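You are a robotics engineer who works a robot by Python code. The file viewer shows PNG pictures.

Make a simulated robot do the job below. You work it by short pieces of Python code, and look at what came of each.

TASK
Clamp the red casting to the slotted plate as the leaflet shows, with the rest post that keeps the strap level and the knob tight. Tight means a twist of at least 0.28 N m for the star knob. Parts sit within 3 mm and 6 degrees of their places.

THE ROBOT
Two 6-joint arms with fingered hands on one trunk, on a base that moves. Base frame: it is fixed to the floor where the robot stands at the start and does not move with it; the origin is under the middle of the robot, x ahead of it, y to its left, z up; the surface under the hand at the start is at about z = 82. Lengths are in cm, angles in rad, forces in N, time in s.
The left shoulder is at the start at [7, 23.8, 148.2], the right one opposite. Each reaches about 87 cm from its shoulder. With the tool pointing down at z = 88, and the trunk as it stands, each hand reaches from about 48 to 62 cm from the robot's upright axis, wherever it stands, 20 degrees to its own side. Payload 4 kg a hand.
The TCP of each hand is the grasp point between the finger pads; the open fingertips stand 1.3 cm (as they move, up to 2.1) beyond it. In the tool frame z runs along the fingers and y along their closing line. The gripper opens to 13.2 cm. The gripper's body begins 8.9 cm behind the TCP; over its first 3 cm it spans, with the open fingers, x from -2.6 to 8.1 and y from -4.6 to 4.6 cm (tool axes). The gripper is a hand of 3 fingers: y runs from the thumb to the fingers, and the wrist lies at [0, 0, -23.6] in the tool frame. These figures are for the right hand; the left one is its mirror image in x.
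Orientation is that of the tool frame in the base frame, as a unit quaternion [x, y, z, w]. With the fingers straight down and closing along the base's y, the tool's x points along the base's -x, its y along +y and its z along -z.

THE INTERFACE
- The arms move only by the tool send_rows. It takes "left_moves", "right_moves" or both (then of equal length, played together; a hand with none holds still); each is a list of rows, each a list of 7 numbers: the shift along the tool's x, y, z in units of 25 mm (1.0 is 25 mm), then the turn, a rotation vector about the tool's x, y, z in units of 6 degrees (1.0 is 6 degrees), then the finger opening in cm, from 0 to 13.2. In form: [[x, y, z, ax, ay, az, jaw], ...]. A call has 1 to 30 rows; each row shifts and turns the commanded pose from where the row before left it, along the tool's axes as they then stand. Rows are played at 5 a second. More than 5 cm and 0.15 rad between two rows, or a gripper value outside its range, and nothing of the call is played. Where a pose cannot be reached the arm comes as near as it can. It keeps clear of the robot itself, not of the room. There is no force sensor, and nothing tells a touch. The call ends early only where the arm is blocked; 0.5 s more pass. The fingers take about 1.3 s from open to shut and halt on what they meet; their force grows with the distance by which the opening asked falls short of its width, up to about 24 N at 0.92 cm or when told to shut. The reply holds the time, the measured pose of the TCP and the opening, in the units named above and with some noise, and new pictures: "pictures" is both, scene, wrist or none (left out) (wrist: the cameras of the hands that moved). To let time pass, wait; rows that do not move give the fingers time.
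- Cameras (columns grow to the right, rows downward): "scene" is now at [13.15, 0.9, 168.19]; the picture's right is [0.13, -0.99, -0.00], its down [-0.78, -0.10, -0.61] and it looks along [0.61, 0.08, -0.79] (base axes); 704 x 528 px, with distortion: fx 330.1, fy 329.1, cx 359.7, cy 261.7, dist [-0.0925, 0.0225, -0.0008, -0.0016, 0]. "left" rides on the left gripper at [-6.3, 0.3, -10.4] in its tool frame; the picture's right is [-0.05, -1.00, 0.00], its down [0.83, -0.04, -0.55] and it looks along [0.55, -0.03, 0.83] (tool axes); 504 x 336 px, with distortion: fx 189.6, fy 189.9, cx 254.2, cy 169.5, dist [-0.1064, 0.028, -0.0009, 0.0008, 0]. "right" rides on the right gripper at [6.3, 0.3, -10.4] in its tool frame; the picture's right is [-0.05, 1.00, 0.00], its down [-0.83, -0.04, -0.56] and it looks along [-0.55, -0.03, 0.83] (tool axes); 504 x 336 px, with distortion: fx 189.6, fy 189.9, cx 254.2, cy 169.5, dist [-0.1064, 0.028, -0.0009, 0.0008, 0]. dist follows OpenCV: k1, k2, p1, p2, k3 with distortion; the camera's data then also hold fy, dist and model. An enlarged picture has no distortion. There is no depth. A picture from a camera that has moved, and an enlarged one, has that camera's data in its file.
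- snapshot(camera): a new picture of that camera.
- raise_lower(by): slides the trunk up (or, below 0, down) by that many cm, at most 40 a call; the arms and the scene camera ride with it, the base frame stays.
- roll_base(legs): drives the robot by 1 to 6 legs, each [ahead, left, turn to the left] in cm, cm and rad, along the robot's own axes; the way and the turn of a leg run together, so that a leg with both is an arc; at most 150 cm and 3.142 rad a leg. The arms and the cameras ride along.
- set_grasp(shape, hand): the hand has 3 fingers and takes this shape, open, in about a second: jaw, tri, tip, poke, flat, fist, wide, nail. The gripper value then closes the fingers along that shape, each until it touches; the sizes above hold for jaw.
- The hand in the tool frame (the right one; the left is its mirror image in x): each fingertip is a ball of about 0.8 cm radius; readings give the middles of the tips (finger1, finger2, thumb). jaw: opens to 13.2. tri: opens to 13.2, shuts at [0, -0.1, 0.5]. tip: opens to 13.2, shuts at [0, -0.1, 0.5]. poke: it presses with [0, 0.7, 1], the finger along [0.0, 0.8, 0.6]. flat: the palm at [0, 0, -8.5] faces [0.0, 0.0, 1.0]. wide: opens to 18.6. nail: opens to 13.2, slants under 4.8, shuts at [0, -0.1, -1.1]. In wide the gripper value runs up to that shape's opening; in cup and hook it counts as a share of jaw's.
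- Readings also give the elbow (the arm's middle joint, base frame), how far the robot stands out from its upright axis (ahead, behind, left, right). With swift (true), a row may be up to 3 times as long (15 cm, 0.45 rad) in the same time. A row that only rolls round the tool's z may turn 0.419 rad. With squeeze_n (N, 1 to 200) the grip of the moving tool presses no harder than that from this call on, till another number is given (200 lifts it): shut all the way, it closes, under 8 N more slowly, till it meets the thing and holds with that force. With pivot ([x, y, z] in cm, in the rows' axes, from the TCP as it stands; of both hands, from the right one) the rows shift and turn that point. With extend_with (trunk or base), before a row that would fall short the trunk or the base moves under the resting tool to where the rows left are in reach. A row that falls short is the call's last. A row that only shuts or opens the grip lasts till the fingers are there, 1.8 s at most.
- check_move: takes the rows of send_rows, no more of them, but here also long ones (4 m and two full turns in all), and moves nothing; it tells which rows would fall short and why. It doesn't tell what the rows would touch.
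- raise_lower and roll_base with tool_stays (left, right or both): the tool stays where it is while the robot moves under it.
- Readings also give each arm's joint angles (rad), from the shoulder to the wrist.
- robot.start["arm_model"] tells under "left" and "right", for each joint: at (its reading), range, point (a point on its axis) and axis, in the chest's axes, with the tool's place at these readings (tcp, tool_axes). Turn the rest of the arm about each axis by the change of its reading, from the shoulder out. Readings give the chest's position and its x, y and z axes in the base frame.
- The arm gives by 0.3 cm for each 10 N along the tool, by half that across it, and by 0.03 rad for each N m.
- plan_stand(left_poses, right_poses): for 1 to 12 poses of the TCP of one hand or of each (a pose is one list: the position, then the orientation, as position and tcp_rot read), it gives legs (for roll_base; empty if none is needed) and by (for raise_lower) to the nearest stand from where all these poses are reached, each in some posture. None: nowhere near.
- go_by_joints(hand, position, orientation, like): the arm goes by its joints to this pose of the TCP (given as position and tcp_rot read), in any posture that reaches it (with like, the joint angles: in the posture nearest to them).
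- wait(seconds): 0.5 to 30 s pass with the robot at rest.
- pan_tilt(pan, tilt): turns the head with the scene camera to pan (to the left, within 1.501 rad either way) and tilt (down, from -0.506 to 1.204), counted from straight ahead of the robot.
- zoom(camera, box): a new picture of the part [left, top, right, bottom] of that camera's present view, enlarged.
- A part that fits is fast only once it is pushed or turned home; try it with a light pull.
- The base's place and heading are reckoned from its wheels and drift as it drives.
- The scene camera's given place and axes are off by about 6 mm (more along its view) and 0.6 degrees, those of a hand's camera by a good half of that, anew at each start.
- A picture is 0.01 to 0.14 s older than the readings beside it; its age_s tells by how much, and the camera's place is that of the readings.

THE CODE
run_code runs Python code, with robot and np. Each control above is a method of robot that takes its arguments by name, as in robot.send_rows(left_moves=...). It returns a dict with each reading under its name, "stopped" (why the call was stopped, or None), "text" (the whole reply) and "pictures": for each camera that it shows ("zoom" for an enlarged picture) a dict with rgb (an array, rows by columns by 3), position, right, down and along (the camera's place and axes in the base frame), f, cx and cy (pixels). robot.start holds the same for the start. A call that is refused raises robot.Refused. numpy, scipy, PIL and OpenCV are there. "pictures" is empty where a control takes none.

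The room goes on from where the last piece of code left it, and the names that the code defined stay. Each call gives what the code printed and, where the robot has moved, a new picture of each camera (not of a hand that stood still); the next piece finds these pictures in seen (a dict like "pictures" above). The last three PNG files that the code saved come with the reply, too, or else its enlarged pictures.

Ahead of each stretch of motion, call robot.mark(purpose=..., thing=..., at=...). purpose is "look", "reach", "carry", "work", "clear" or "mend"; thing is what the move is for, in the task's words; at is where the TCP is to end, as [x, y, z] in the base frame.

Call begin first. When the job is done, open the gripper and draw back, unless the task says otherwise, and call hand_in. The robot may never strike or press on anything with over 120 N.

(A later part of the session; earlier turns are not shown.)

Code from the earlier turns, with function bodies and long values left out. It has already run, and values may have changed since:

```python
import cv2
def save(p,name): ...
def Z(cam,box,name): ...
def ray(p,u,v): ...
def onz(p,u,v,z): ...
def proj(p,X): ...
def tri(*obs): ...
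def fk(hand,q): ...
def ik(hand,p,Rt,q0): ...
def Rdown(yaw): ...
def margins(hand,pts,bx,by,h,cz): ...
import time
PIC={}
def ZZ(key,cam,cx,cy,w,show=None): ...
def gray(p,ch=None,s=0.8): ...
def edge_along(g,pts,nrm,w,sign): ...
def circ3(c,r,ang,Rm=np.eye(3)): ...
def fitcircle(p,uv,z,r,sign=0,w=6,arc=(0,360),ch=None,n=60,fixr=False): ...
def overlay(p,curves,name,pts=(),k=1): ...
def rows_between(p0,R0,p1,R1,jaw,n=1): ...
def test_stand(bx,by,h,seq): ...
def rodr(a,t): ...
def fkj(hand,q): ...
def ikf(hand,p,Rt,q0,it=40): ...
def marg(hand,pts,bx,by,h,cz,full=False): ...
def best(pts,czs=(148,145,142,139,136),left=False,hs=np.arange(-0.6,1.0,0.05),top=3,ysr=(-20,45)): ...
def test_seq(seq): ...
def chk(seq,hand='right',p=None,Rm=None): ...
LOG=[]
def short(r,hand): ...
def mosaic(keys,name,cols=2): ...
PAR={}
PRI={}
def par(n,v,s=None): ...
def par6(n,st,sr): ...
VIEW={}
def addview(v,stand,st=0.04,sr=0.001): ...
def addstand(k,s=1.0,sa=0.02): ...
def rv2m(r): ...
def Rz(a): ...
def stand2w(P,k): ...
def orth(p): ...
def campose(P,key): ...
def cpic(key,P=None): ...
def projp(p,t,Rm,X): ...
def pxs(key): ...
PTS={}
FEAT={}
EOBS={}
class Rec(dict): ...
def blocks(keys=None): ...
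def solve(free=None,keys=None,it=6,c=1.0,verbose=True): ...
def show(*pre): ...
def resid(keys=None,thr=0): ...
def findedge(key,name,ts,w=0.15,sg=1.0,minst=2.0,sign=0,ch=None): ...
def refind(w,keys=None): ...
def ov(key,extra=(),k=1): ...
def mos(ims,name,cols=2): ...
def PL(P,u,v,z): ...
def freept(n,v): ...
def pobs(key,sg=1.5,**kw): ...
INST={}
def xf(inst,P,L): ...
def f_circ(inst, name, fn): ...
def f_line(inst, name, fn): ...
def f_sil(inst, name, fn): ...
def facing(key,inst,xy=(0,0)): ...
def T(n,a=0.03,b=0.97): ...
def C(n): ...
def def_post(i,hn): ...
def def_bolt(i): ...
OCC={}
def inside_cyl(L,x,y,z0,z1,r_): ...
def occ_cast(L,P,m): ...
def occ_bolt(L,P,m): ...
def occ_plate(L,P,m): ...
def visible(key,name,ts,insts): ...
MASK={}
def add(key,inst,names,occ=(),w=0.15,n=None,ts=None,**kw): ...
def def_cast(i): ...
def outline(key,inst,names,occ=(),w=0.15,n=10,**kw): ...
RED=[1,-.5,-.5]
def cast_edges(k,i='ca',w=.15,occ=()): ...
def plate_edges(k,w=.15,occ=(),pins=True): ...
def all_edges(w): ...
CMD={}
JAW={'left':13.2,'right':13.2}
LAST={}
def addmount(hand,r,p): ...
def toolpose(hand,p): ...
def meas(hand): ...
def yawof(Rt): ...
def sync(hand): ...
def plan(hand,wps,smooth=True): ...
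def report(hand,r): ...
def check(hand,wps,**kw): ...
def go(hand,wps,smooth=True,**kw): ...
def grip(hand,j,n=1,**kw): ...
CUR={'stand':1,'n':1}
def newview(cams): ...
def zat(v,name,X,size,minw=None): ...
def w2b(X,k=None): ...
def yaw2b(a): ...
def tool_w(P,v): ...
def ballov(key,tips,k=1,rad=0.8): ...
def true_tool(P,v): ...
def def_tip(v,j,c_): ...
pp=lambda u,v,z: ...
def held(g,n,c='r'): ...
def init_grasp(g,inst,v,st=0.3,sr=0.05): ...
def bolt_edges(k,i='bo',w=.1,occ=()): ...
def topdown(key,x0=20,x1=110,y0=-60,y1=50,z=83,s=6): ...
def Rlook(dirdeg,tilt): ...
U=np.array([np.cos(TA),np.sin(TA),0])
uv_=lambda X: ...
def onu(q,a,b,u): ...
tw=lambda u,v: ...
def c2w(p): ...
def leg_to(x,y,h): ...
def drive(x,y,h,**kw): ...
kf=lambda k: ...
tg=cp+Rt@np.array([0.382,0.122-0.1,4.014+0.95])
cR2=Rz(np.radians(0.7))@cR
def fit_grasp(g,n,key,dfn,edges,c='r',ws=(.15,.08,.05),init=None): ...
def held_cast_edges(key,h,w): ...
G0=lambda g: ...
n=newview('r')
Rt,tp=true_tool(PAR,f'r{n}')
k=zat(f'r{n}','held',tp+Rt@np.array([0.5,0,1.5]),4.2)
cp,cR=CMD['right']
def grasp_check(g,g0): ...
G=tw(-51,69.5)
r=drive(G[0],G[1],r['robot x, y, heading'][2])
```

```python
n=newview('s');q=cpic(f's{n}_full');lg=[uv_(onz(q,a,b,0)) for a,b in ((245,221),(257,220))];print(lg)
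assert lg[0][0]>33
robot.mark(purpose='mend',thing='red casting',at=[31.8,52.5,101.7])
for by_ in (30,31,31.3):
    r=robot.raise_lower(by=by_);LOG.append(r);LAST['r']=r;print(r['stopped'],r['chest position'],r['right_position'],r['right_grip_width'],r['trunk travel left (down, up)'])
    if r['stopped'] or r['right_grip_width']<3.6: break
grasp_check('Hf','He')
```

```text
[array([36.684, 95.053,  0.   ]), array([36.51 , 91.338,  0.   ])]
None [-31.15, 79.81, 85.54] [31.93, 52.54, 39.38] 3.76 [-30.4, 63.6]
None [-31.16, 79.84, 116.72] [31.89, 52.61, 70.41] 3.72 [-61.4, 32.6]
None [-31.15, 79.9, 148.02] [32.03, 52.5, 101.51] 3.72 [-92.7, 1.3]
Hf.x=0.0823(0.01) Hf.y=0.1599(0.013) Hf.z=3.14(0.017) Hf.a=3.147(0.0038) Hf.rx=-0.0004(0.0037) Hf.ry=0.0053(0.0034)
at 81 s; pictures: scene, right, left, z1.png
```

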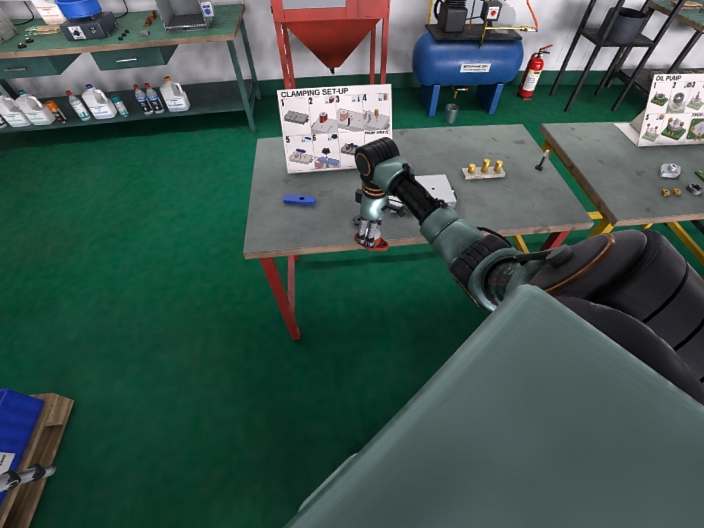

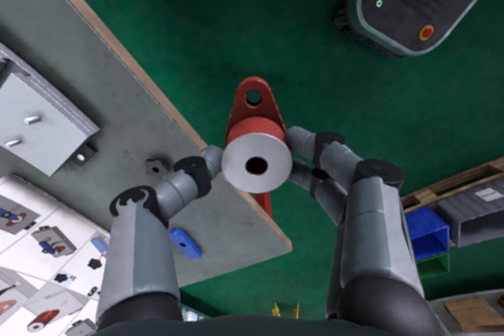

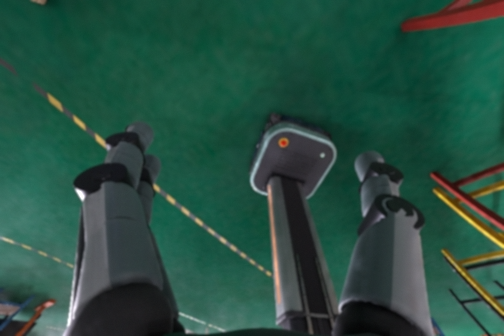

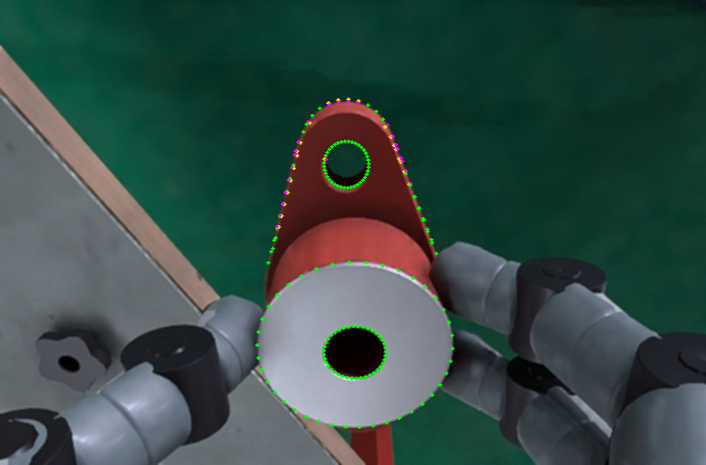

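```python
n=CUR['n'];addview(f's{n}',5);PIC[f's{n}_full']=robot.snapshot(camera='scene')['pictures']['scene'];print(n)
a=ZZ(f's{n}_posts','scene',505,168,110);b=ZZ(f'r{n}_plate','right',55,125,130);c_=ZZ(f'r{n}_knob','right',156,167,60)
def marks(key,names,k=1):
    im=ov(key,k=k);q=cpic(key)
    for nm in names:
        u=proj(q,PTS[nm](PAR))[0];print(key,nm,u);cv2.drawMarker(im,(int((u[0]+.5)*k),int((u[1]+.5)*k)),(0,255,255),cv2.MARKER_CROSS,10,1)
    return im
mos([marks(f's{n}_posts',['pL','pM','pR','bo']),marks(f'r{n}_plate',['NL','FL','pinN','pinF']),marks(f'r{n}_knob',['kn'])],'z1.png')
```

```text
16
s16_posts pL [ 99.044 251.579]
s16_posts pM [189.001 217.926]
s16_posts pR [265.062 222.209]
s16_posts bo [565.934 134.967]
r16_plate NL [378.529 237.831]
r16_plate FL [234.262 382.153]
r16_plate pinN [143.951 190.208]
r16_plate pinF [ 80.874 276.967]
r16_knob kn [332.397 220.731]
at 81 s; pictures: z1.png
```

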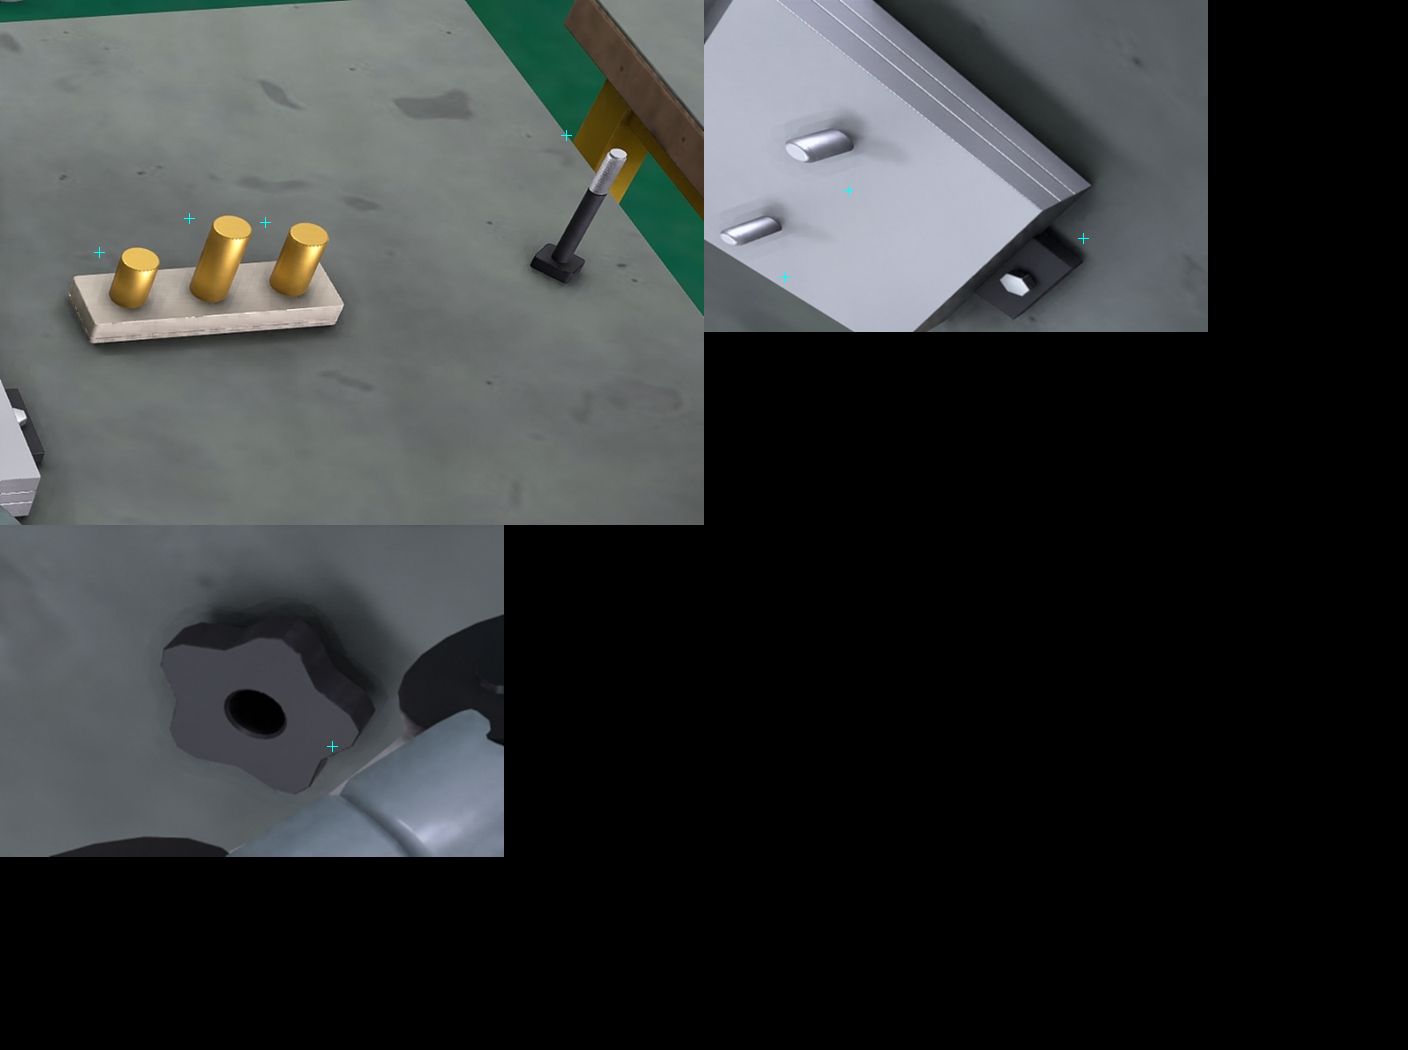

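```python
pobs('s16_posts',pL=(141,258),pM=(232,226),pR=(309,233),bo=(618,153));pobs('r16_plate',NL=(1042-704,209),pinN=(798-704,152),pinF=(730-704,239),NLb=(1091-704,185));pobs('r16_knob',kn=(255,713-525))
kf=lambda k:k in ('s16_posts','r16_plate','r16_knob')
solve(lambda n:n.startswith(('b5','vs16','vr16')),kf,c=50);solve(lambda n:n.startswith(('b5','vs16','vr16')),kf,c=2);show('b5');resid(kf)
Bb=w2b([-1,19.2,0]);hb=0.565-PAR['b5.a'];print(Bb,hb)
robot.mark(purpose='carry',thing='red casting',at=[float(x) for x in w2b([59.0,28.1,88.4])])
r=drive(Bb[0],Bb[1],hb)
```

```text
solve: params 15 cost 11.5 iters 3 step 0.0004
solve: params 15 cost 11.4 iters 4 step 0.0003
b5.x=1.541(0.1) b5.y=1.933(0.064) b5.a=0.0389(0.0025)
P:s16_posts n8 0.25 | P:r16_plate n8 0.73 | P:r16_knob n2 1.33
[-1.825 19.531  0.   ] 0.5260863343551466
leg [  1.787 -67.275   0.194]
stopped None base [-2.31, 19.47, 0.505] chest [-1.87, 19.59, 147.93] R [64.72, 3.34, 101.73] 3.72 L [20.07, 75.1, 106.07] 13.19
at 85 s; pictures: scene, right, left
```

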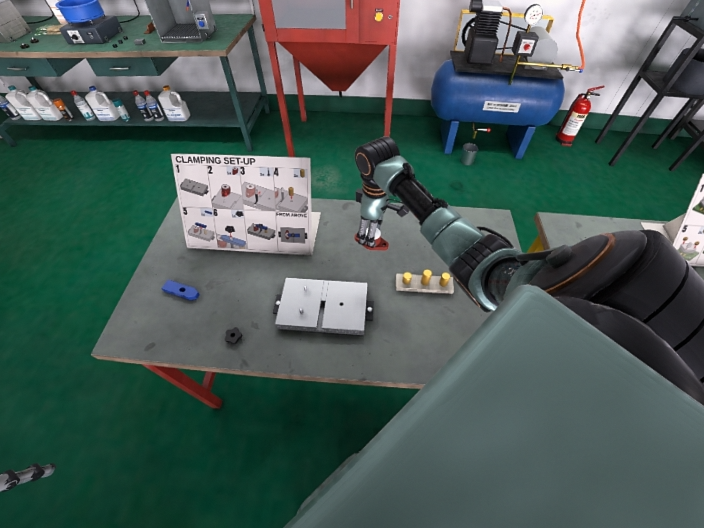

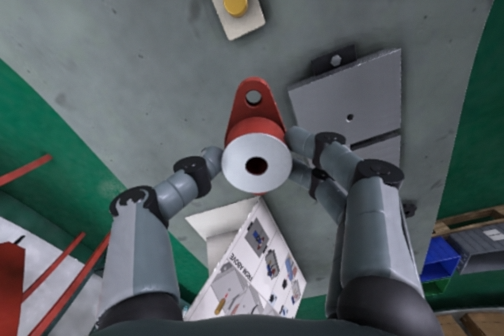

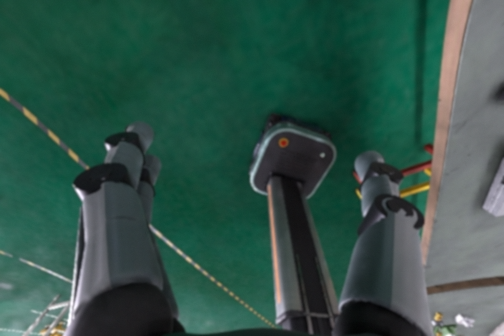

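```python
addstand(6,3,0.06);CUR['stand']=6
for c_ in 'xya': PAR['b6.'+c_]=PAR['b5.'+c_]
n=newview('rs');print(n)
for v in VIEW:
    if v[0] in 'rl':
        for i in range(3): PRI[f'v{v}.t{i}']=(0,0.08);PRI[f'v{v}.r{i}']=(0,0.003)
def addview(v,stand,st=None,sr=None):
    if v in VIEW: return
    VIEW[v]=dict(cam=v[0],stand=stand);par6('v'+v,*((0.04,0.001) if v[0]=='s' else (0.08,0.003)))
ZZ(f's{n}_plate','scene',324,306,112);ZZ(f'r{n}_plate','right',348,108,190);ZZ(f's{n}_posts','scene',425,281,70);ZZ(f's{n}_held','scene',371,238,56)
Rt,tp=true_tool(PAR,f'r{n}');zat(f'r{n}','held',tp+Rt@np.array([0.5,0,1.5]),4.2)
mos([marks(f's{n}_plate',['NL','NR','FL','FR','hole','pinN','pinF']),marks(f'r{n}_plate',['NR','FR','hole','sML']),marks(f's{n}_posts',['pL','pM','pR']),marks('s5_plate',['NL','NR','FL','FR'])],'z1.png')
```

```text
17
s17_plate NL [  5.273 396.473]
s17_plate NR [561.455 424.082]
s17_plate FL [ 73.656 102.768]
s17_plate FR [579.053 125.785]
s17_plate hole [420.473 260.983]
s17_plate pinN [167.848 299.862]
s17_plate pinF [194.221 157.764]
r17_plate NR [394.75   47.583]
r17_plate FR [105.465 169.643]
r17_plate hole [255.119 223.108]
r17_plate sML [386.757 259.712]
s17_posts pL [106.537 212.463]
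s17_posts pM [305.925 183.259]
s17_posts pR [492.17  210.127]
s5_plate NL [ 70.47 361.31]
s5_plate NR [566.299 387.382]
s5_plate FL [131.805  98.878]
s5_plate FR [582.284 120.668]
at 85 s; pictures: z1.png
```

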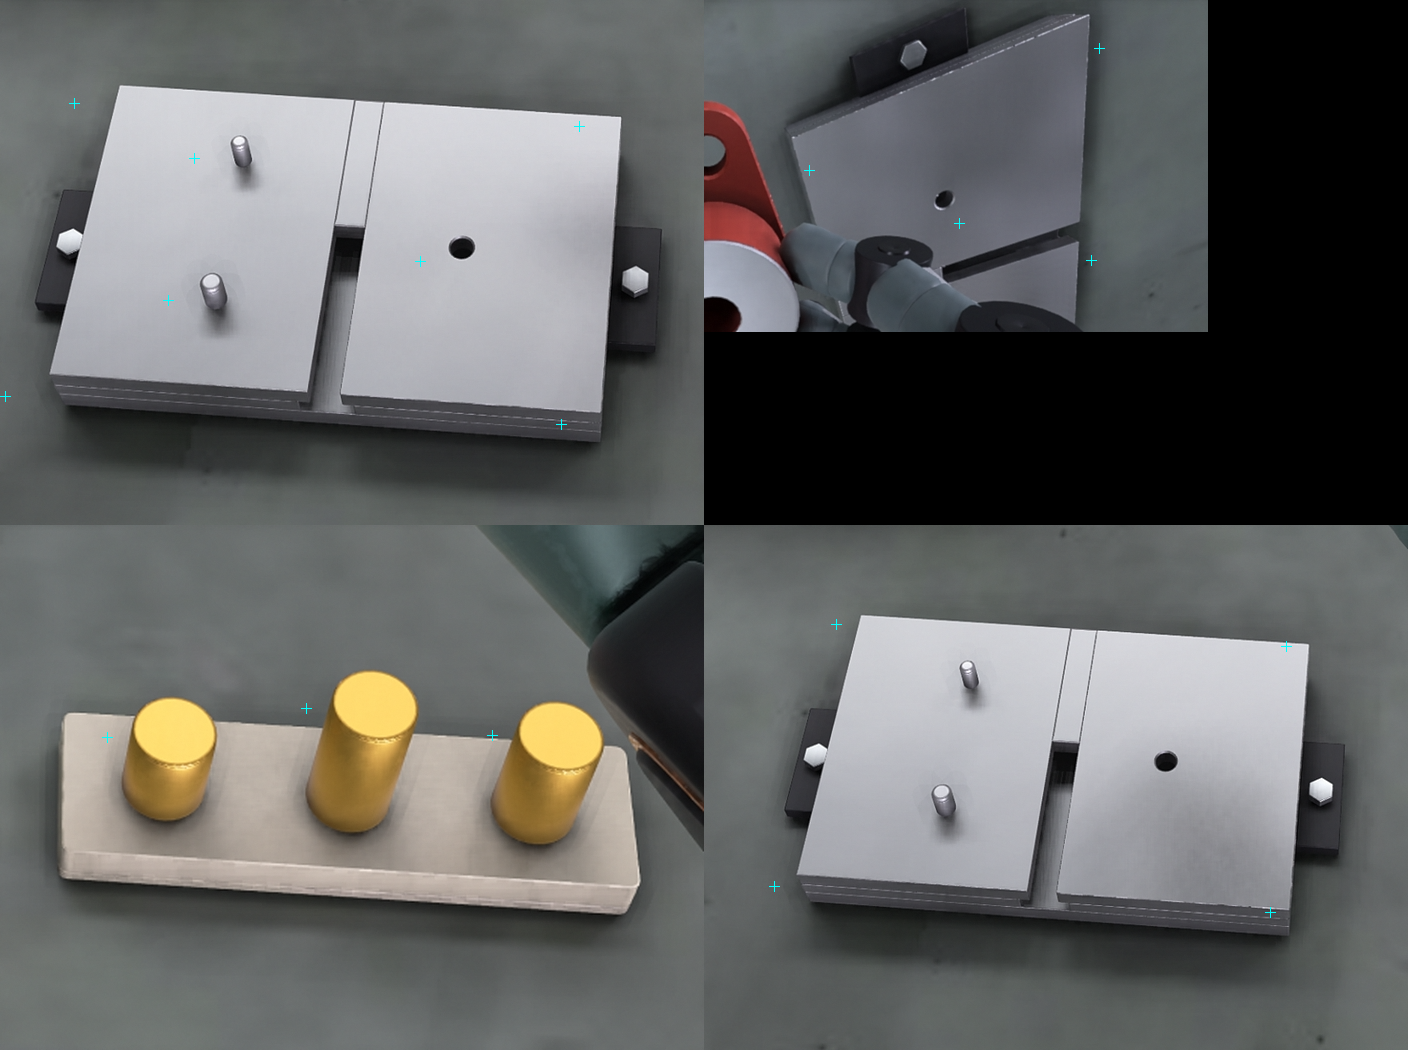

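```python
pobs('s17_plate',NL=(50,374),NR=(601,412),FL=(120,86),FR=(621,117),hole=(461,247),pinN=(210,280),pinF=(239,141),NRb=(600,442))
pobs('r17_plate',NR=(1089-704,15),FR=(793-704,138),hole=(944-704,199),sML=(1078-704,240))
pobs('s17_posts',pL=(175,731-525),pM=(376,704-525),pR=(561,735-525))
pobs('s5_plate',NL=(797-704,875-525),NR=(1291-704,908-525),FL=(861-704,615-525),FR=(1309-704,645-525),hole=(1166-704,761-525))
pobs('r4_bolt',bo=(299/1.4,(824-525)/1.4),sg=3)
solve(lambda n:n.startswith(('b6','b2','vs17','vr17','vs5','vr4')),lambda k:k in ('s17_plate','r17_plate','s17_posts','s5_plate','r4_bolt'),c=50);show('b6','b2')
par('C.res',1.13,.3);par('C.rel',1.15,.3);PAR['C.del']=3.4
def def_cast(i):
    OCC[i]=occ_cast
    f_circ(i,'top',lambda P:(0,0,P['ca.h'],P['C.rt']));f_circ(i,'bore',lambda P:(0,0,P['ca.h'],P['C.ri']))
    f_circ(i,'hs',lambda P:(-P['C.ds'],0,P['C.hf'],P['C.rs']));f_circ(i,'hl',lambda P:(P['C.dl'],0,P['C.hf'],P['C.rl']))
    f_circ(i,'hsb',lambda P:(-P['C.ds'],0,0,P['C.rs']));f_circ(i,'hlb',lambda P:(P['C.dl'],0,0,P['C.rl']))
    f_circ(i,'foot',lambda P:(0,0,P['C.hf'],P['C.rb']))
    f_sil(i,'sil',lambda P:(0,0,P['C.hf']+.2,P['ca.h']-.2,P['C.rb']))
    for sx,nx in ((-1,'s'),(1,'l')):
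        for zn in ('t','b'):
            zf=lambda P,zn=zn:P['C.hf']-0.04 if zn=='t' else 0.04
            def fa(P,cam,t,sx=sx,nx=nx,zf=zf):
                a=(t-.5)*2.2+(0 if sx>0 else np.pi);re=P['C.re'+nx];return xf(i,P,np.c_[sx*P['C.de'+nx]+re*np.cos(a),re*np.sin(a),zf(P)+0*a])
            FEAT[i+':e'+nx+zn]=fa
            for sy,ny in ((1,'p'),(-1,'m')):
                def fn(P,sx=sx,sy=sy,zf=zf,nx=nx):
                    re=P['C.re'+nx];s=(P['C.rf']-re)/P['C.de'+nx];c=np.sqrt(1-s*s);z=zf(P)
                    return (sx*P['C.rf']*s,sy*P['C.rf']*c,z),(sx*(P['C.de'+nx]+re*s),sy*re*c,z)
                f_line(i,'f'+nx+ny+zn,fn)
for i in [i for i in OCC if OCC[i] is occ_cast]: def_cast(i)
MASK['r17_plate']=[[(0,90),(80,180),(130,220),(240,230),(250,270),(390,310),(390,332),(0,332)]]
MASK['s17_posts']=[]
h=fit_grasp('Hg',17,'r17_held',def_cast,held_cast_edges,init=G0('Hf'))
def post_edges(k,w=.1,names=('pL','pM','pR')):
    for nm in names: add(k,nm,'foot silL silR',occ=names,w=w,ch=[.6,.4,-1]);add(k,nm,'top',occ=names,w=.05,sg=2)
for w in (.2,.08):
    for k in ('s17_plate','r17_plate','s5_plate','s4_plate'): plate_edges(k,w=w)
    post_edges('s17_posts',w);bolt_edges('r4_bolt',w=w);cast_edges('s17_held',h,w=w)
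    solve(lambda n:n.startswith(('b6','b2','vs17','vr17','vs5','vr4','vs4')),lambda k:k.split('_')[0] in ('s17','r17','s5','r4','s4'),c=2)
PRI['pl.hv']=(12,.02);PRI['pl.hu']=(7.5,.02);PRI['cf.z']=(0,.5)
t0=time.time();solve();print(time.time()-t0)
show('zt','pl','ca','C.','bo','B.','Q','pL.l','pM.l','pR','kn','cs','cr','cl','b6','cf','Hg','vr17','vs17','vr4')
mos([ov('s17_plate'),ov('r17_plate',k=1.4),ov('s17_held'),ov('r4_bolt',k=1.4)],'z1.png')
```

```text
solve: params 30 cost 12.8 iters 3 step 0.0001
b6.x=1.633(0.084) b6.y=3.891(0.082) b6.a=0.0606(0.0017)
b2.x=0.2088(0.13) b2.y=1.119(0.11) b2.a=0.0168(0.003)
Hg.x=0.1183(0.0094) Hg.y=0.1519(0.012) Hg.z=3.133(0.017) Hg.a=3.146(0.0038) Hg.rx=0.0005(0.0035) Hg.ry=0.0144(0.0033)
solve: params 36 cost 542.5 iters 6 step 0.0004
solve: params 36 cost 311.1 iters 3 step 0.0006
solve: params 264 cost 837.1 iters 6 step 0.0005
9.355801582336426
zt=82.36(0.086)
pl.x=57.68(0.078) pl.y=23.12(0.062) pl.a=-0.2578(0.0016) pl.hv=11.99(0.013) pl.hu=7.503(0.0082) pl.h=3.09(0.036) pl.sv=-0.0087(0.0043) pl.wn=0.7169(0.0026) pl.ue=0.6951(0.014) pl.u1=-3.363(0.014) pl.v1=5.404(0.014) pl.u2=3.842(0.017) pl.v2=5.416(0.014) pl.hp=1.625(0.027) pl.uh=-0.0163(0.0098) pl.vh=-5.223(0.012) pl.rh=0.5348(0.0072) pl.r1=0.4796(0.011) pl.r2=0.395(0.013) pl.rt1=0.3609(0.0091) pl.rt2=0.2438(0.012) pl.dn=0.9(0) pl.df=2(0) pl.wt=1.2(0)
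ca.x=68.72(0.055) ca.y=-28.71(0.045) ca.h=3.902(0.011) ca.a=-0.2704(0.0018)
C.rt=2.183(0.0033) C.ri=0.6896(0.0021) C.d=3.774(0.084) C.hf=1.083(0.011) C.rs=0.4153(0.0029) C.rl=0.5192(0.0023) C.de=3.7(0) C.re=1.124(0.0095) C.rb=2.213(0.0059) C.rf=2.424(0.0047) C.ds=3.818(0.0073) C.dl=3.414(0.0063) C.des=3.805(0.014) C.del=3.39(0.012) C.res=1.117(0.0094) C.rel=1.219(0.0074)
bo.x=54.89(0.056) bo.y=-32.6(0.048) bo.h=8.944(0.021) bo.a=0.4113(0.006)
B.rt=0.4971(0.0036) B.r=0.5912(0.0032) B.r2=0.6(0) B.zt=6.224(0.022) B.hh=0.7416(0.028) B.l=1.396(0.0061) B.w=1.102(0.0048)
Q.rt=1.159(0.0051) Q.r=1.226(0.0026) Q.z=1.581(0.025)
pL.len=2.983(0.022)
pM.len=4.963(0.022)
pR.x=58.53(0.051) pR.y=-12.79(0.046) pR.h=5.566(0.18) pR.len=4.006(0.024)
kn.x=53.14(0.12) kn.y=48.33(0.092) kn.h=1.393(0.08)
cs.t0=-0.5364(0.1) cs.r0=0.0067(0.0008) cs.t1=-0.6286(0.09) cs.r1=0.0014(0.0012) cs.t2=1.829(0.1) cs.r2=-0.0017(0.0013)
cr.t0=0.0839(0.031) cr.r0=0.0029(0.0013) cr.t1=0.1327(0.036) cr.r1=-0.0034(0.0015) cr.t2=-0.1609(0.077) cr.r2=-0.0023(0.0016)
cl.t0=-0.1597(0.1) cl.r0=-0.0044(0.0026) cl.t1=0.0215(0.12) cl.r1=0.0026(0.0022) cl.t2=0.3504(0.11) cl.r2=-0.0067(0.0022)
b6.x=1.569(0.069) b6.y=3.951(0.078) b6.a=0.0606(0.0011)
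cf.x=91.01(0.08) cf.y=37.65(0.079) cf.z=0.3254(0.1) cf.a=-2.382(0.0029)
Hg.x=0.0523(0.042) Hg.y=0.1214(0.026) Hg.z=3.189(0.075) Hg.a=3.148(0.0029) Hg.rx=0.002(0.0027) Hg.ry=0.0082(0.0027)
vr17.t0=-0.0345(0.067) vr17.r0=-0.0004(0.0016) vr17.t1=0.0458(0.059) vr17.r1=-0.0003(0.0019) vr17.t2=0.0199(0.055) vr17.r2=-0.0003(0.0018)
vs17.t0=0.0064(0.038) vs17.r0=0.0004(0.0006) vs17.t1=0.0076(0.037) vs17.r1=0.0008(0.0007) vs17.t2=-0.0119(0.034) vs17.r2=-0.0002(0.0009)
vr4.t0=-0.065(0.062) vr4.r0=-0.0025(0.0016) vr4.t1=0.0711(0.053) vr4.r1=-0.0022(0.0022) vr4.t2=-0.0393(0.055) vr4.r2=-0.0018(0.0025)
at 85 s; pictures: z1.png
```

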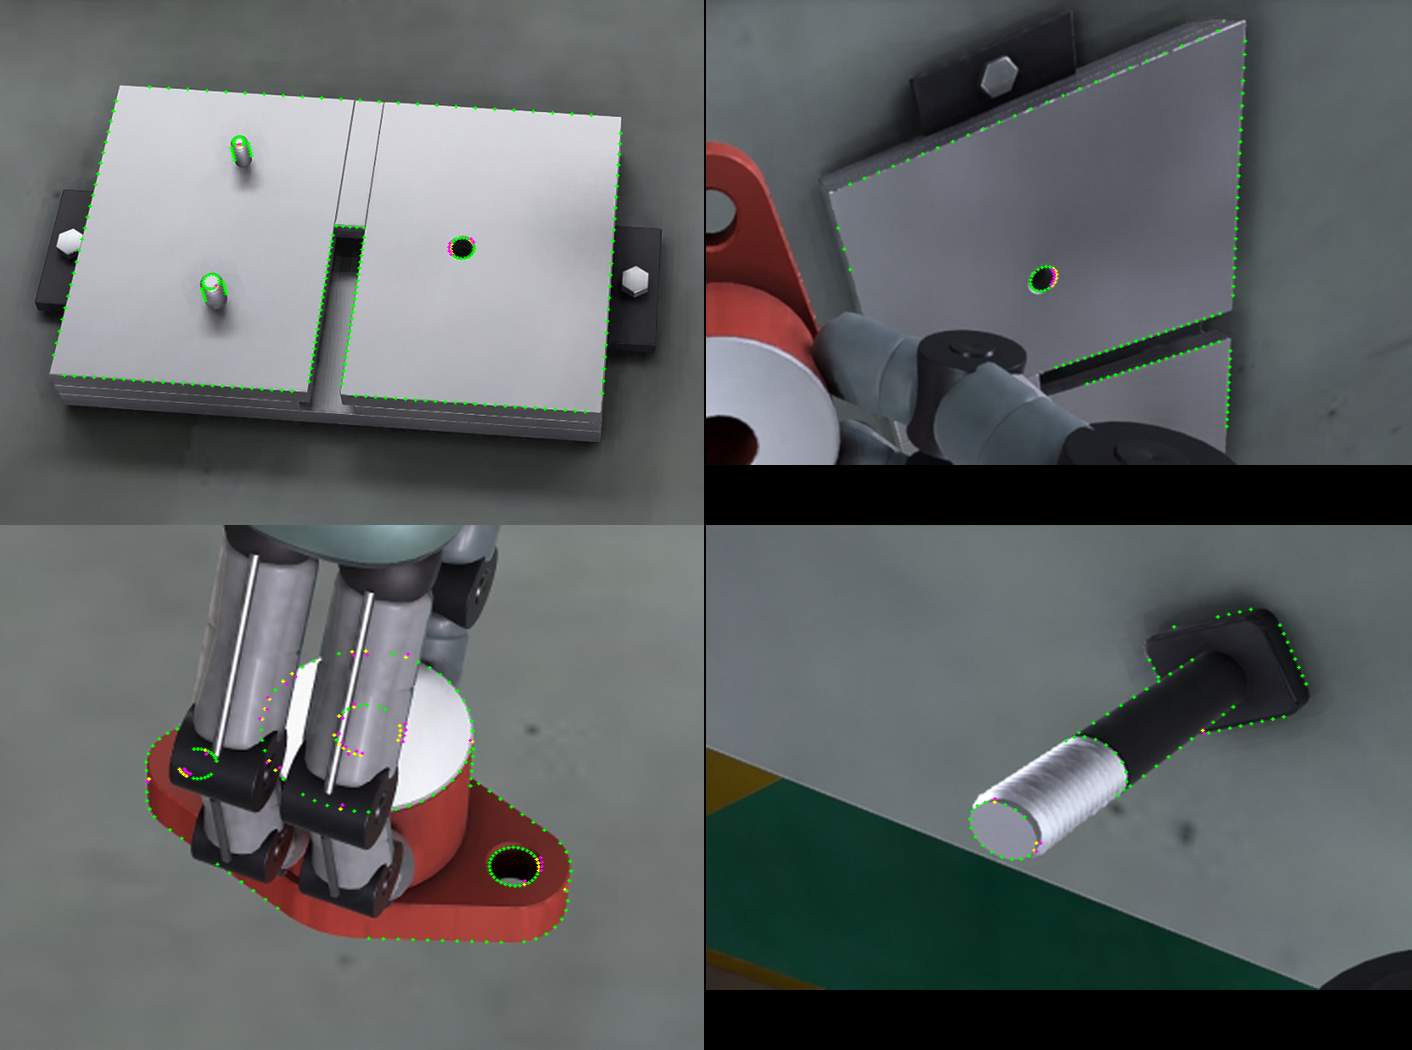

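```python
src7=r'''
def handmask(key,polys):
    full=PIC[key.split('_')[0]+'_full'];out=[]
    for poly in polys:
        X=np.array([(lambda od:od[0]+od[1]*10)(ray(full,*uv)) for uv in poly]);out.append([tuple(x) for x in proj(PIC[key],X)])
    MASK[key]=out
def graspT(g):
    P=PAR;return rv2m([P[g+'.rx'],P[g+'.ry'],0])@np.diag([-1.,1,-1])@Rz(P[g+'.a']),np.array([P[g+'.x'],P[g+'.y'],P[g+'.z']])
def tool_for(g,Ro,to):
    Rg,tg=graspT(g);Rt=Ro@Rg.T;return Rt,to-Rt@tg
def cmd_for(hand,v,Rt_w,tp_w):
    """command pose that brings the true tool (as measured in view v) to the wanted world pose"""
    Rn,tn=true_tool(PAR,v);Rs,ts=stand2w(PAR,CUR['stand']);cp,cR=CMDAT[v]
    return cp+Rs.T@(tp_w-tn),Rs.T@Rt_w@Rn.T@Rs@cR
CMDAT={}
_nv=newview
def newview(cams):
    n=_nv(cams)
    for c in cams:
        if c!='s': CMDAT[f'{c}{n}']=CMD['right' if c=='r' else 'left']
    return n
def inplate(inst,L):
    Rp,tp=INST['pl'](PAR);return (xf(inst,PAR,L)-tp)@Rp
def tilt_in_plate(inst):
    Rp,_=INST['pl'](PAR);Rr=Rp.T@INST[inst](PAR)[0];return np.degrees(Rr[:2,2]),np.degrees(np.arctan2(Rr[1,0],Rr[0,0]))
def onplate(u,v,z,yaw=0):
    Rp,tp=INST['pl'](PAR);return Rp@Rz(np.radians(yaw)),tp+Rp@np.array([u,v,z])
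'''
exec(src7)
for kk in [kk for kk in EOBS if kk[0]=='s17_held' and kk[1].split(':')[1] in ('top','bore','hs')]: EOBS.pop(kk)
sync('right');CMDAT['r17']=CMD['right']
pc=(PAR['pl.u1']+PAR['C.dl']+PAR['pl.u2']-PAR['C.ds'])/2;print(pc)
p1,R1=cmd_for('right','r17',*tool_for('Hg',*onplate(pc,5.41,3.4,180)))
p2,R2=cmd_for('right','r17',*tool_for('Hg',*onplate(pc,5.41,0,180)))
print(p1,yawof(R1),np.degrees(R1[:2,2]))
wp=[(p1+[0,0,3.5],R1,3.5,2.5,0.11),(p1,R1,3.5,1.2)];check('right',wp+[(p2,R2,3.5,1)])
robot.mark(purpose='carry',thing='red casting',at=[float(x) for x in p2])
r=go('right',wp)
FM_CAST=[[(224,144),(207,143),(197,154),(170,159),(168,171),(146,185),(110,190),(103,215),(90,335),(187,335),(180,280),(170,224),(214,198),(224,170)],[(283,126),(300,122),(318,131),(347,131),(352,145),(364,158),(404,164),(409,190),(420,245),(447,335),(320,335),(331,270),(333,227),(306,199),(288,182),(293,165)]]
def look_cast(tag):
    n=newview('rs');Rt,tp=true_tool(PAR,f'r{n}')
    zat(f'r{n}','held',tp+Rt@np.array([0.5,0,1.5]),4.2);ZZ(f'r{n}_plateA','right',165,80,230);ZZ(f'r{n}_plateB','right',340,80,230);zat(f'r{n}','pin',PTS['pinN'](PAR),1.8)
    zat(f's{n}','plate',xf('pl',PAR,[0,0,0]),11);zat(f's{n}','held',xf('pl',PAR,[0,5.4,3]),4.5)
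    for k in ('plateA','plateB','pin'): handmask(f'r{n}_{k}',FM_CAST)
    return n
n=look_cast('a');h=held('Hg',n);def_cast(h)
pe=['pl:'+x for x in 'nL nR sL sR sE hole pt1 pt2 far left right ps1L ps1R'.split()];ce=[h+':'+x for x in ('top','hl','hs','elt')]
mos([ov(f'r{n}_plateA',pe+ce,1.4),ov(f'r{n}_plateB',pe+ce,1.4),ov(f's{n}_plate',pe+ce),ov(f's{n}_held',pe+ce)],'z1.png')
```

```text
0.036872817609993724
[58.924 24.106 92.029] -18.643336411328043 [ 0.469 -0.011]
19 rows: every row is in reach
t 88.3 stopped None | meas [59.002 24.154 91.94 ] yaw -18.62 tilt [ 0.402 -0.256] | meas-cmd [ 0.078  0.047 -0.089] [-0.245  0.067  0.022] 
   read [58.99, 24.14, 92.09] grip 3.72 tips [[1.25, 2.68, 0.48], [-1.24, 2.81, 0.51], [-0.02, -2.72, 0.38]] q [0.469, 0.033, 0.0, 1.042, 0.023, -1.503, -0.757] chest [-1.94, 19.86, 148.01]
at 88 s; pictures: scene, right, z1.png
```

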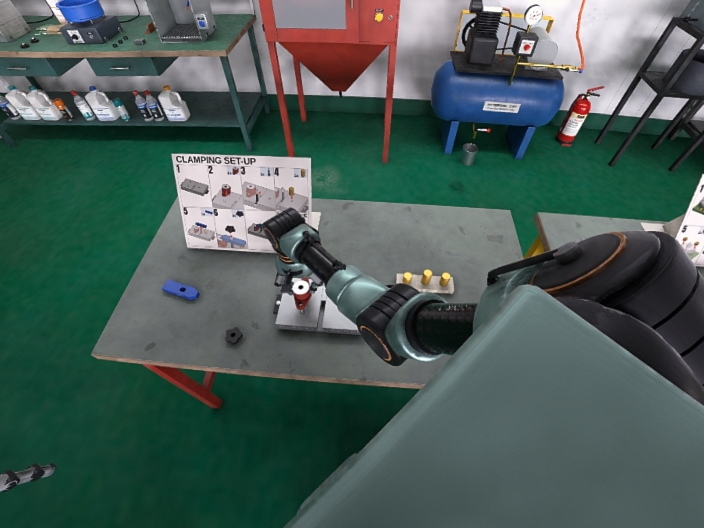

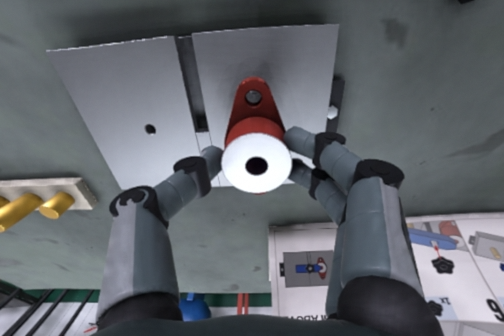

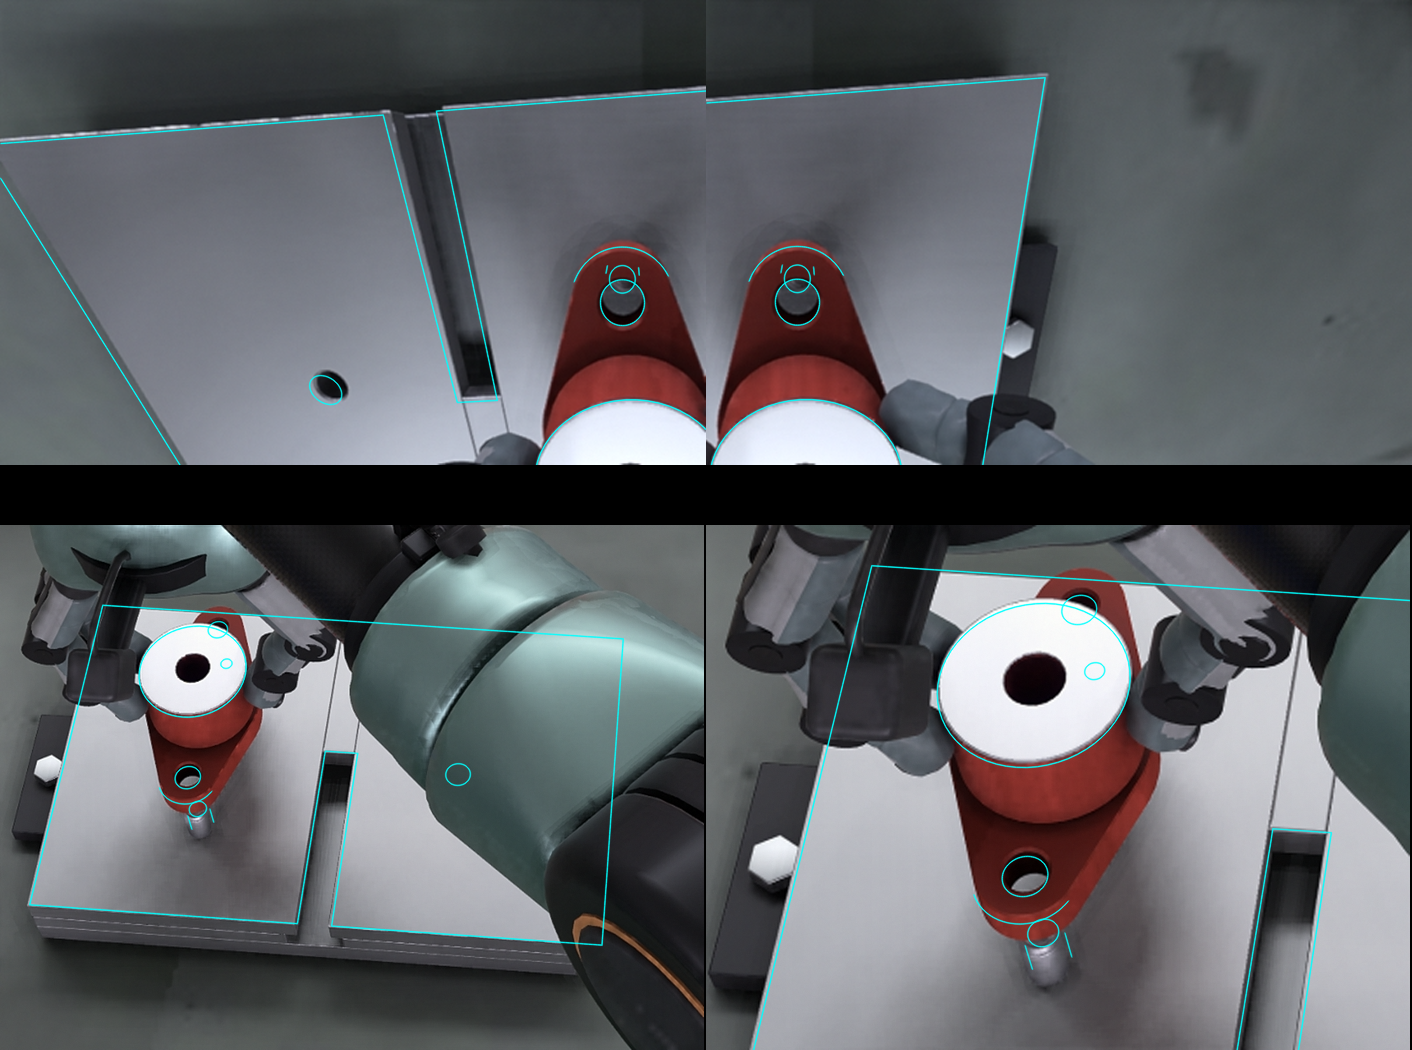

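```python
for c_,v_ in G0('Hg').items(): par('Hh.'+c_,v_,0.03 if c_ in 'xyz' else .01)
h=held('Hh',n);def_cast(h)
MASK[f's{n}_plate']=[[(0,0),(704,0),(704,525),(550,420),(535,340),(420,280),(345,175),(335,130),(300,160),(290,195),(250,190),(140,200),(55,185),(20,130)]]
MASK[f's{n}_held']=[[(0,0),(704,0),(704,330),(610,240),(590,130),(520,150),(510,230),(430,235),(415,150),(440,60),(400,30),(260,50),(235,120),(250,255),(100,230),(15,150)]]
def fit_cast_hover(n,h,g,ws=(.25,.1,.06)):
    kf=lambda k:k.split('_')[0] in (f'r{n}',f's{n}')
    for w in ws:
        held_cast_edges(f'r{n}_held',h,min(w,.1))
        for k in (f'r{n}_plateA',f'r{n}_plateB'): plate_edges(k,w=w,occ=(h,),pins=False)
        for k in (f's{n}_plate',f's{n}_held'): plate_edges(k,w=min(w,.1),occ=(h,),pins=k.endswith('held'))
        cast_edges(f's{n}_held',h,w=min(w,.15))
        solve(lambda m:m.startswith((g+'.',f'vr{n}.',f'vs{n}.')),kf,c=2 if w>.1 else 1,verbose=False)
def rep_cast(h):
    a=inplate(h,[PAR['C.dl'],0,0]);b=inplate(h,[-PAR['C.ds'],0,0])
    print('large hole - pin',a-[PAR['pl.u1'],PAR['pl.v1'],0],'small hole - pin',b-[PAR['pl.u2'],PAR['pl.v2'],0],'tilt,yaw',tilt_in_plate(h))
fit_cast_hover(n,h,'Hh');rep_cast(h);solve();rep_cast(h);show('Hh','Hg',f'vr{n}',f'vs{n}','cr','pl.u','pl.v','pl.h','ca.h','C.');resid(lambda k:k.split('_')[0] in (f'r{n}',f's{n}'),.6)
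mos([ov(f'r{n}_plateA',k=1.4),ov(f'r{n}_held',k=1.4),ov(f's{n}_plate'),ov(f's{n}_held')],'z1.png')
```

```text
large hole - pin [ 0.1   -0.11   3.427] small hole - pin [ 0.127 -0.119  3.398] tilt,yaw (array([0.231, 0.263]), np.float64(-179.97682118089662))
solve: params 282 cost 888.0 iters 4 step 0.0004
large hole - pin [ 0.104 -0.107  3.417] small hole - pin [ 0.136 -0.116  3.382] tilt,yaw (array([0.276, 0.277]), np.float64(-179.97915031967543))
Hh.x=0.0443(0.022) Hh.y=0.1159(0.019) Hh.z=3.197(0.027) Hh.a=3.148(0.0024) Hh.rx=0.0022(0.0024) Hh.ry=0.0136(0.0027)
Hg.x=0.051(0.024) Hg.y=0.1205(0.021) Hg.z=3.163(0.033) Hg.a=3.148(0.0031) Hg.rx=0.003(0.0031) Hg.ry=0.0071(0.0031)
vr18.t0=-0.0612(0.054) vr18.r0=-0.0007(0.0019) vr18.t1=0.1058(0.054) vr18.r1=0(0.0015) vr18.t2=-0.0539(0.048) vr18.r2=-0.0011(0.0014)
vs18.t0=0.0077(0.037) vs18.r0=0.0002(0.0006) vs18.t1=-0.0031(0.037) vs18.r1=0.0007(0.0006) vs18.t2=-0.0093(0.035) vs18.r2=0.0003(0.0008)
cr.t0=0.0825(0.026) cr.r0=0.0029(0.0012) cr.t1=0.1527(0.027) cr.r1=-0.0032(0.0014) cr.t2=-0.2017(0.034) cr.r2=-0.0029(0.0014)
pl.ue=0.6949(0.012) pl.u1=-3.366(0.014) pl.u2=3.842(0.016) pl.uh=-0.015(0.0095)
pl.v1=5.404(0.013) pl.v2=5.417(0.014) pl.vh=-5.219(0.012)
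pl.hv=12(0.012) pl.hu=7.506(0.0075) pl.h=3.074(0.035) pl.hp=1.629(0.027)
ca.h=3.906(0.011)
C.rt=2.184(0.0031) C.ri=0.6923(0.002) C.d=3.774(0.084) C.hf=1.085(0.011) C.rs=0.4158(0.0029) C.rl=0.5193(0.0021) C.de=3.7(0) C.re=1.124(0.0095) C.rb=2.213(0.0058) C.rf=2.424(0.0043) C.ds=3.82(0.0071) C.dl=3.419(0.0057) C.des=3.806(0.014) C.del=3.397(0.011) C.res=1.117(0.0092) C.rel=1.218(0.0066)
r18_held:Hh18:elt n7 1.41 | r18_held:Hh18:flpt n10 0.80 | r18_held:Hh18:flmb n10 0.63 | s18_held:Hh18:hs n18 0.69 | s18_held:Hh18:elt n2 0.85 | s18_held:Hh18:flmb n10 0.91
at 88 s; pictures: z1.png
```

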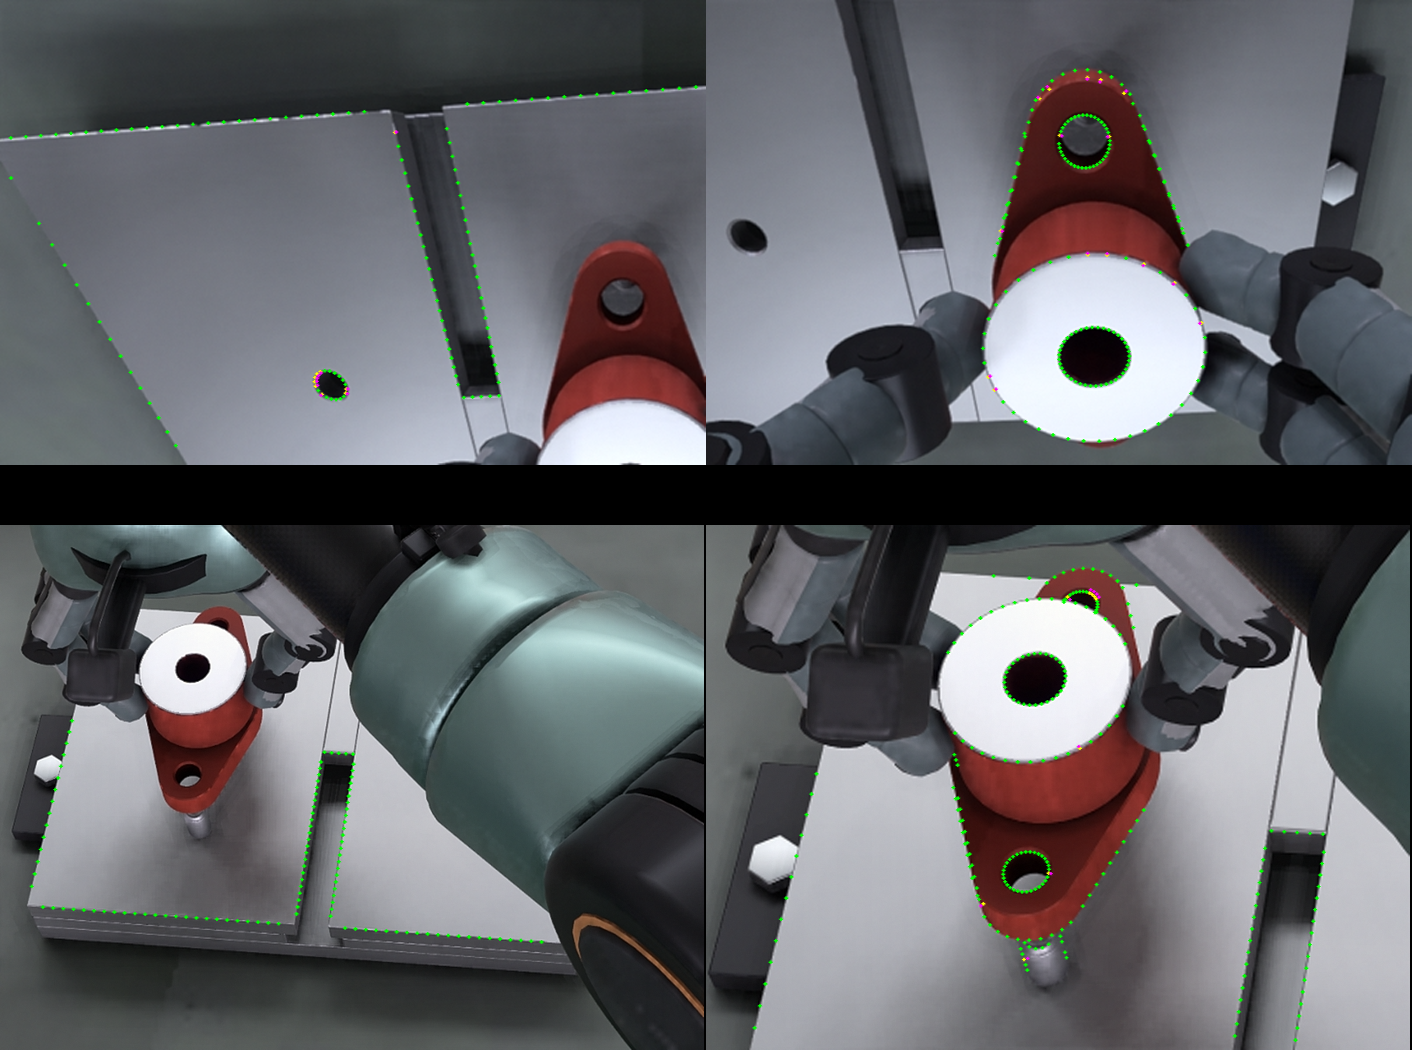

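```python
p1,R1=cmd_for('right',f'r{n}',*tool_for('Hh',*onplate(pc,5.41,1.85,180)))
cp,_=CMD['right']
r=go('right',[(np.r_[p1[:2],p1[2]+0.6],R1,3.5,1),(p1,R1,3.5,1)],smooth=False,pictures='none')
n=look_cast('b')
for c_,v_ in G0('Hh').items(): par('Hi.'+c_,v_,0.02 if c_ in 'xyz' else .005)
h=held('Hi',n);def_cast(h)
MASK[f's{n}_plate']=[[(0,0),(704,0),(704,525),(550,440),(535,360),(420,300),(345,195),(335,150),(300,180),(290,215),(250,210),(140,220),(55,205),(20,150)]]
MASK[f's{n}_held']=[[(0,0),(704,0),(704,360),(610,270),(590,160),(520,180),(510,265),(430,270),(415,180),(440,90),(400,60),(260,80),(235,150),(260,290),(100,265),(15,180)]]
fit_cast_hover(n,h,'Hi');rep_cast(h)
mos([ov(f'r{n}_pin',['pl:pt1',h+':hlb'],1.4),ov(f'r{n}_plateA',k=1.4),ov(f's{n}_plate'),ov(f's{n}_held')],'z1.png')
```

```text
t 89.2 stopped None | meas [58.894 24.369 90.52 ] yaw -18.56 tilt [0.945 0.099] | meas-cmd [0.07  0.13  0.042] [-0.068 -0.127  0.104] 
   read [58.89, 24.49, 90.47] grip 3.72 tips [[1.25, 2.68, 0.48], [-1.24, 2.81, 0.51], [-0.02, -2.72, 0.38]] q [0.471, 0.028, 0.0, 0.988, 0.019, -1.44, -0.756] chest [-1.94, 19.85, 148.01]
large hole - pin [-0.013  0.117  1.851] small hole - pin [0.018 0.106 1.868] tilt,yaw (array([-0.131, -0.166]), np.float64(-179.98381484132912))
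at 89 s; pictures: scene, right, z1.png
```

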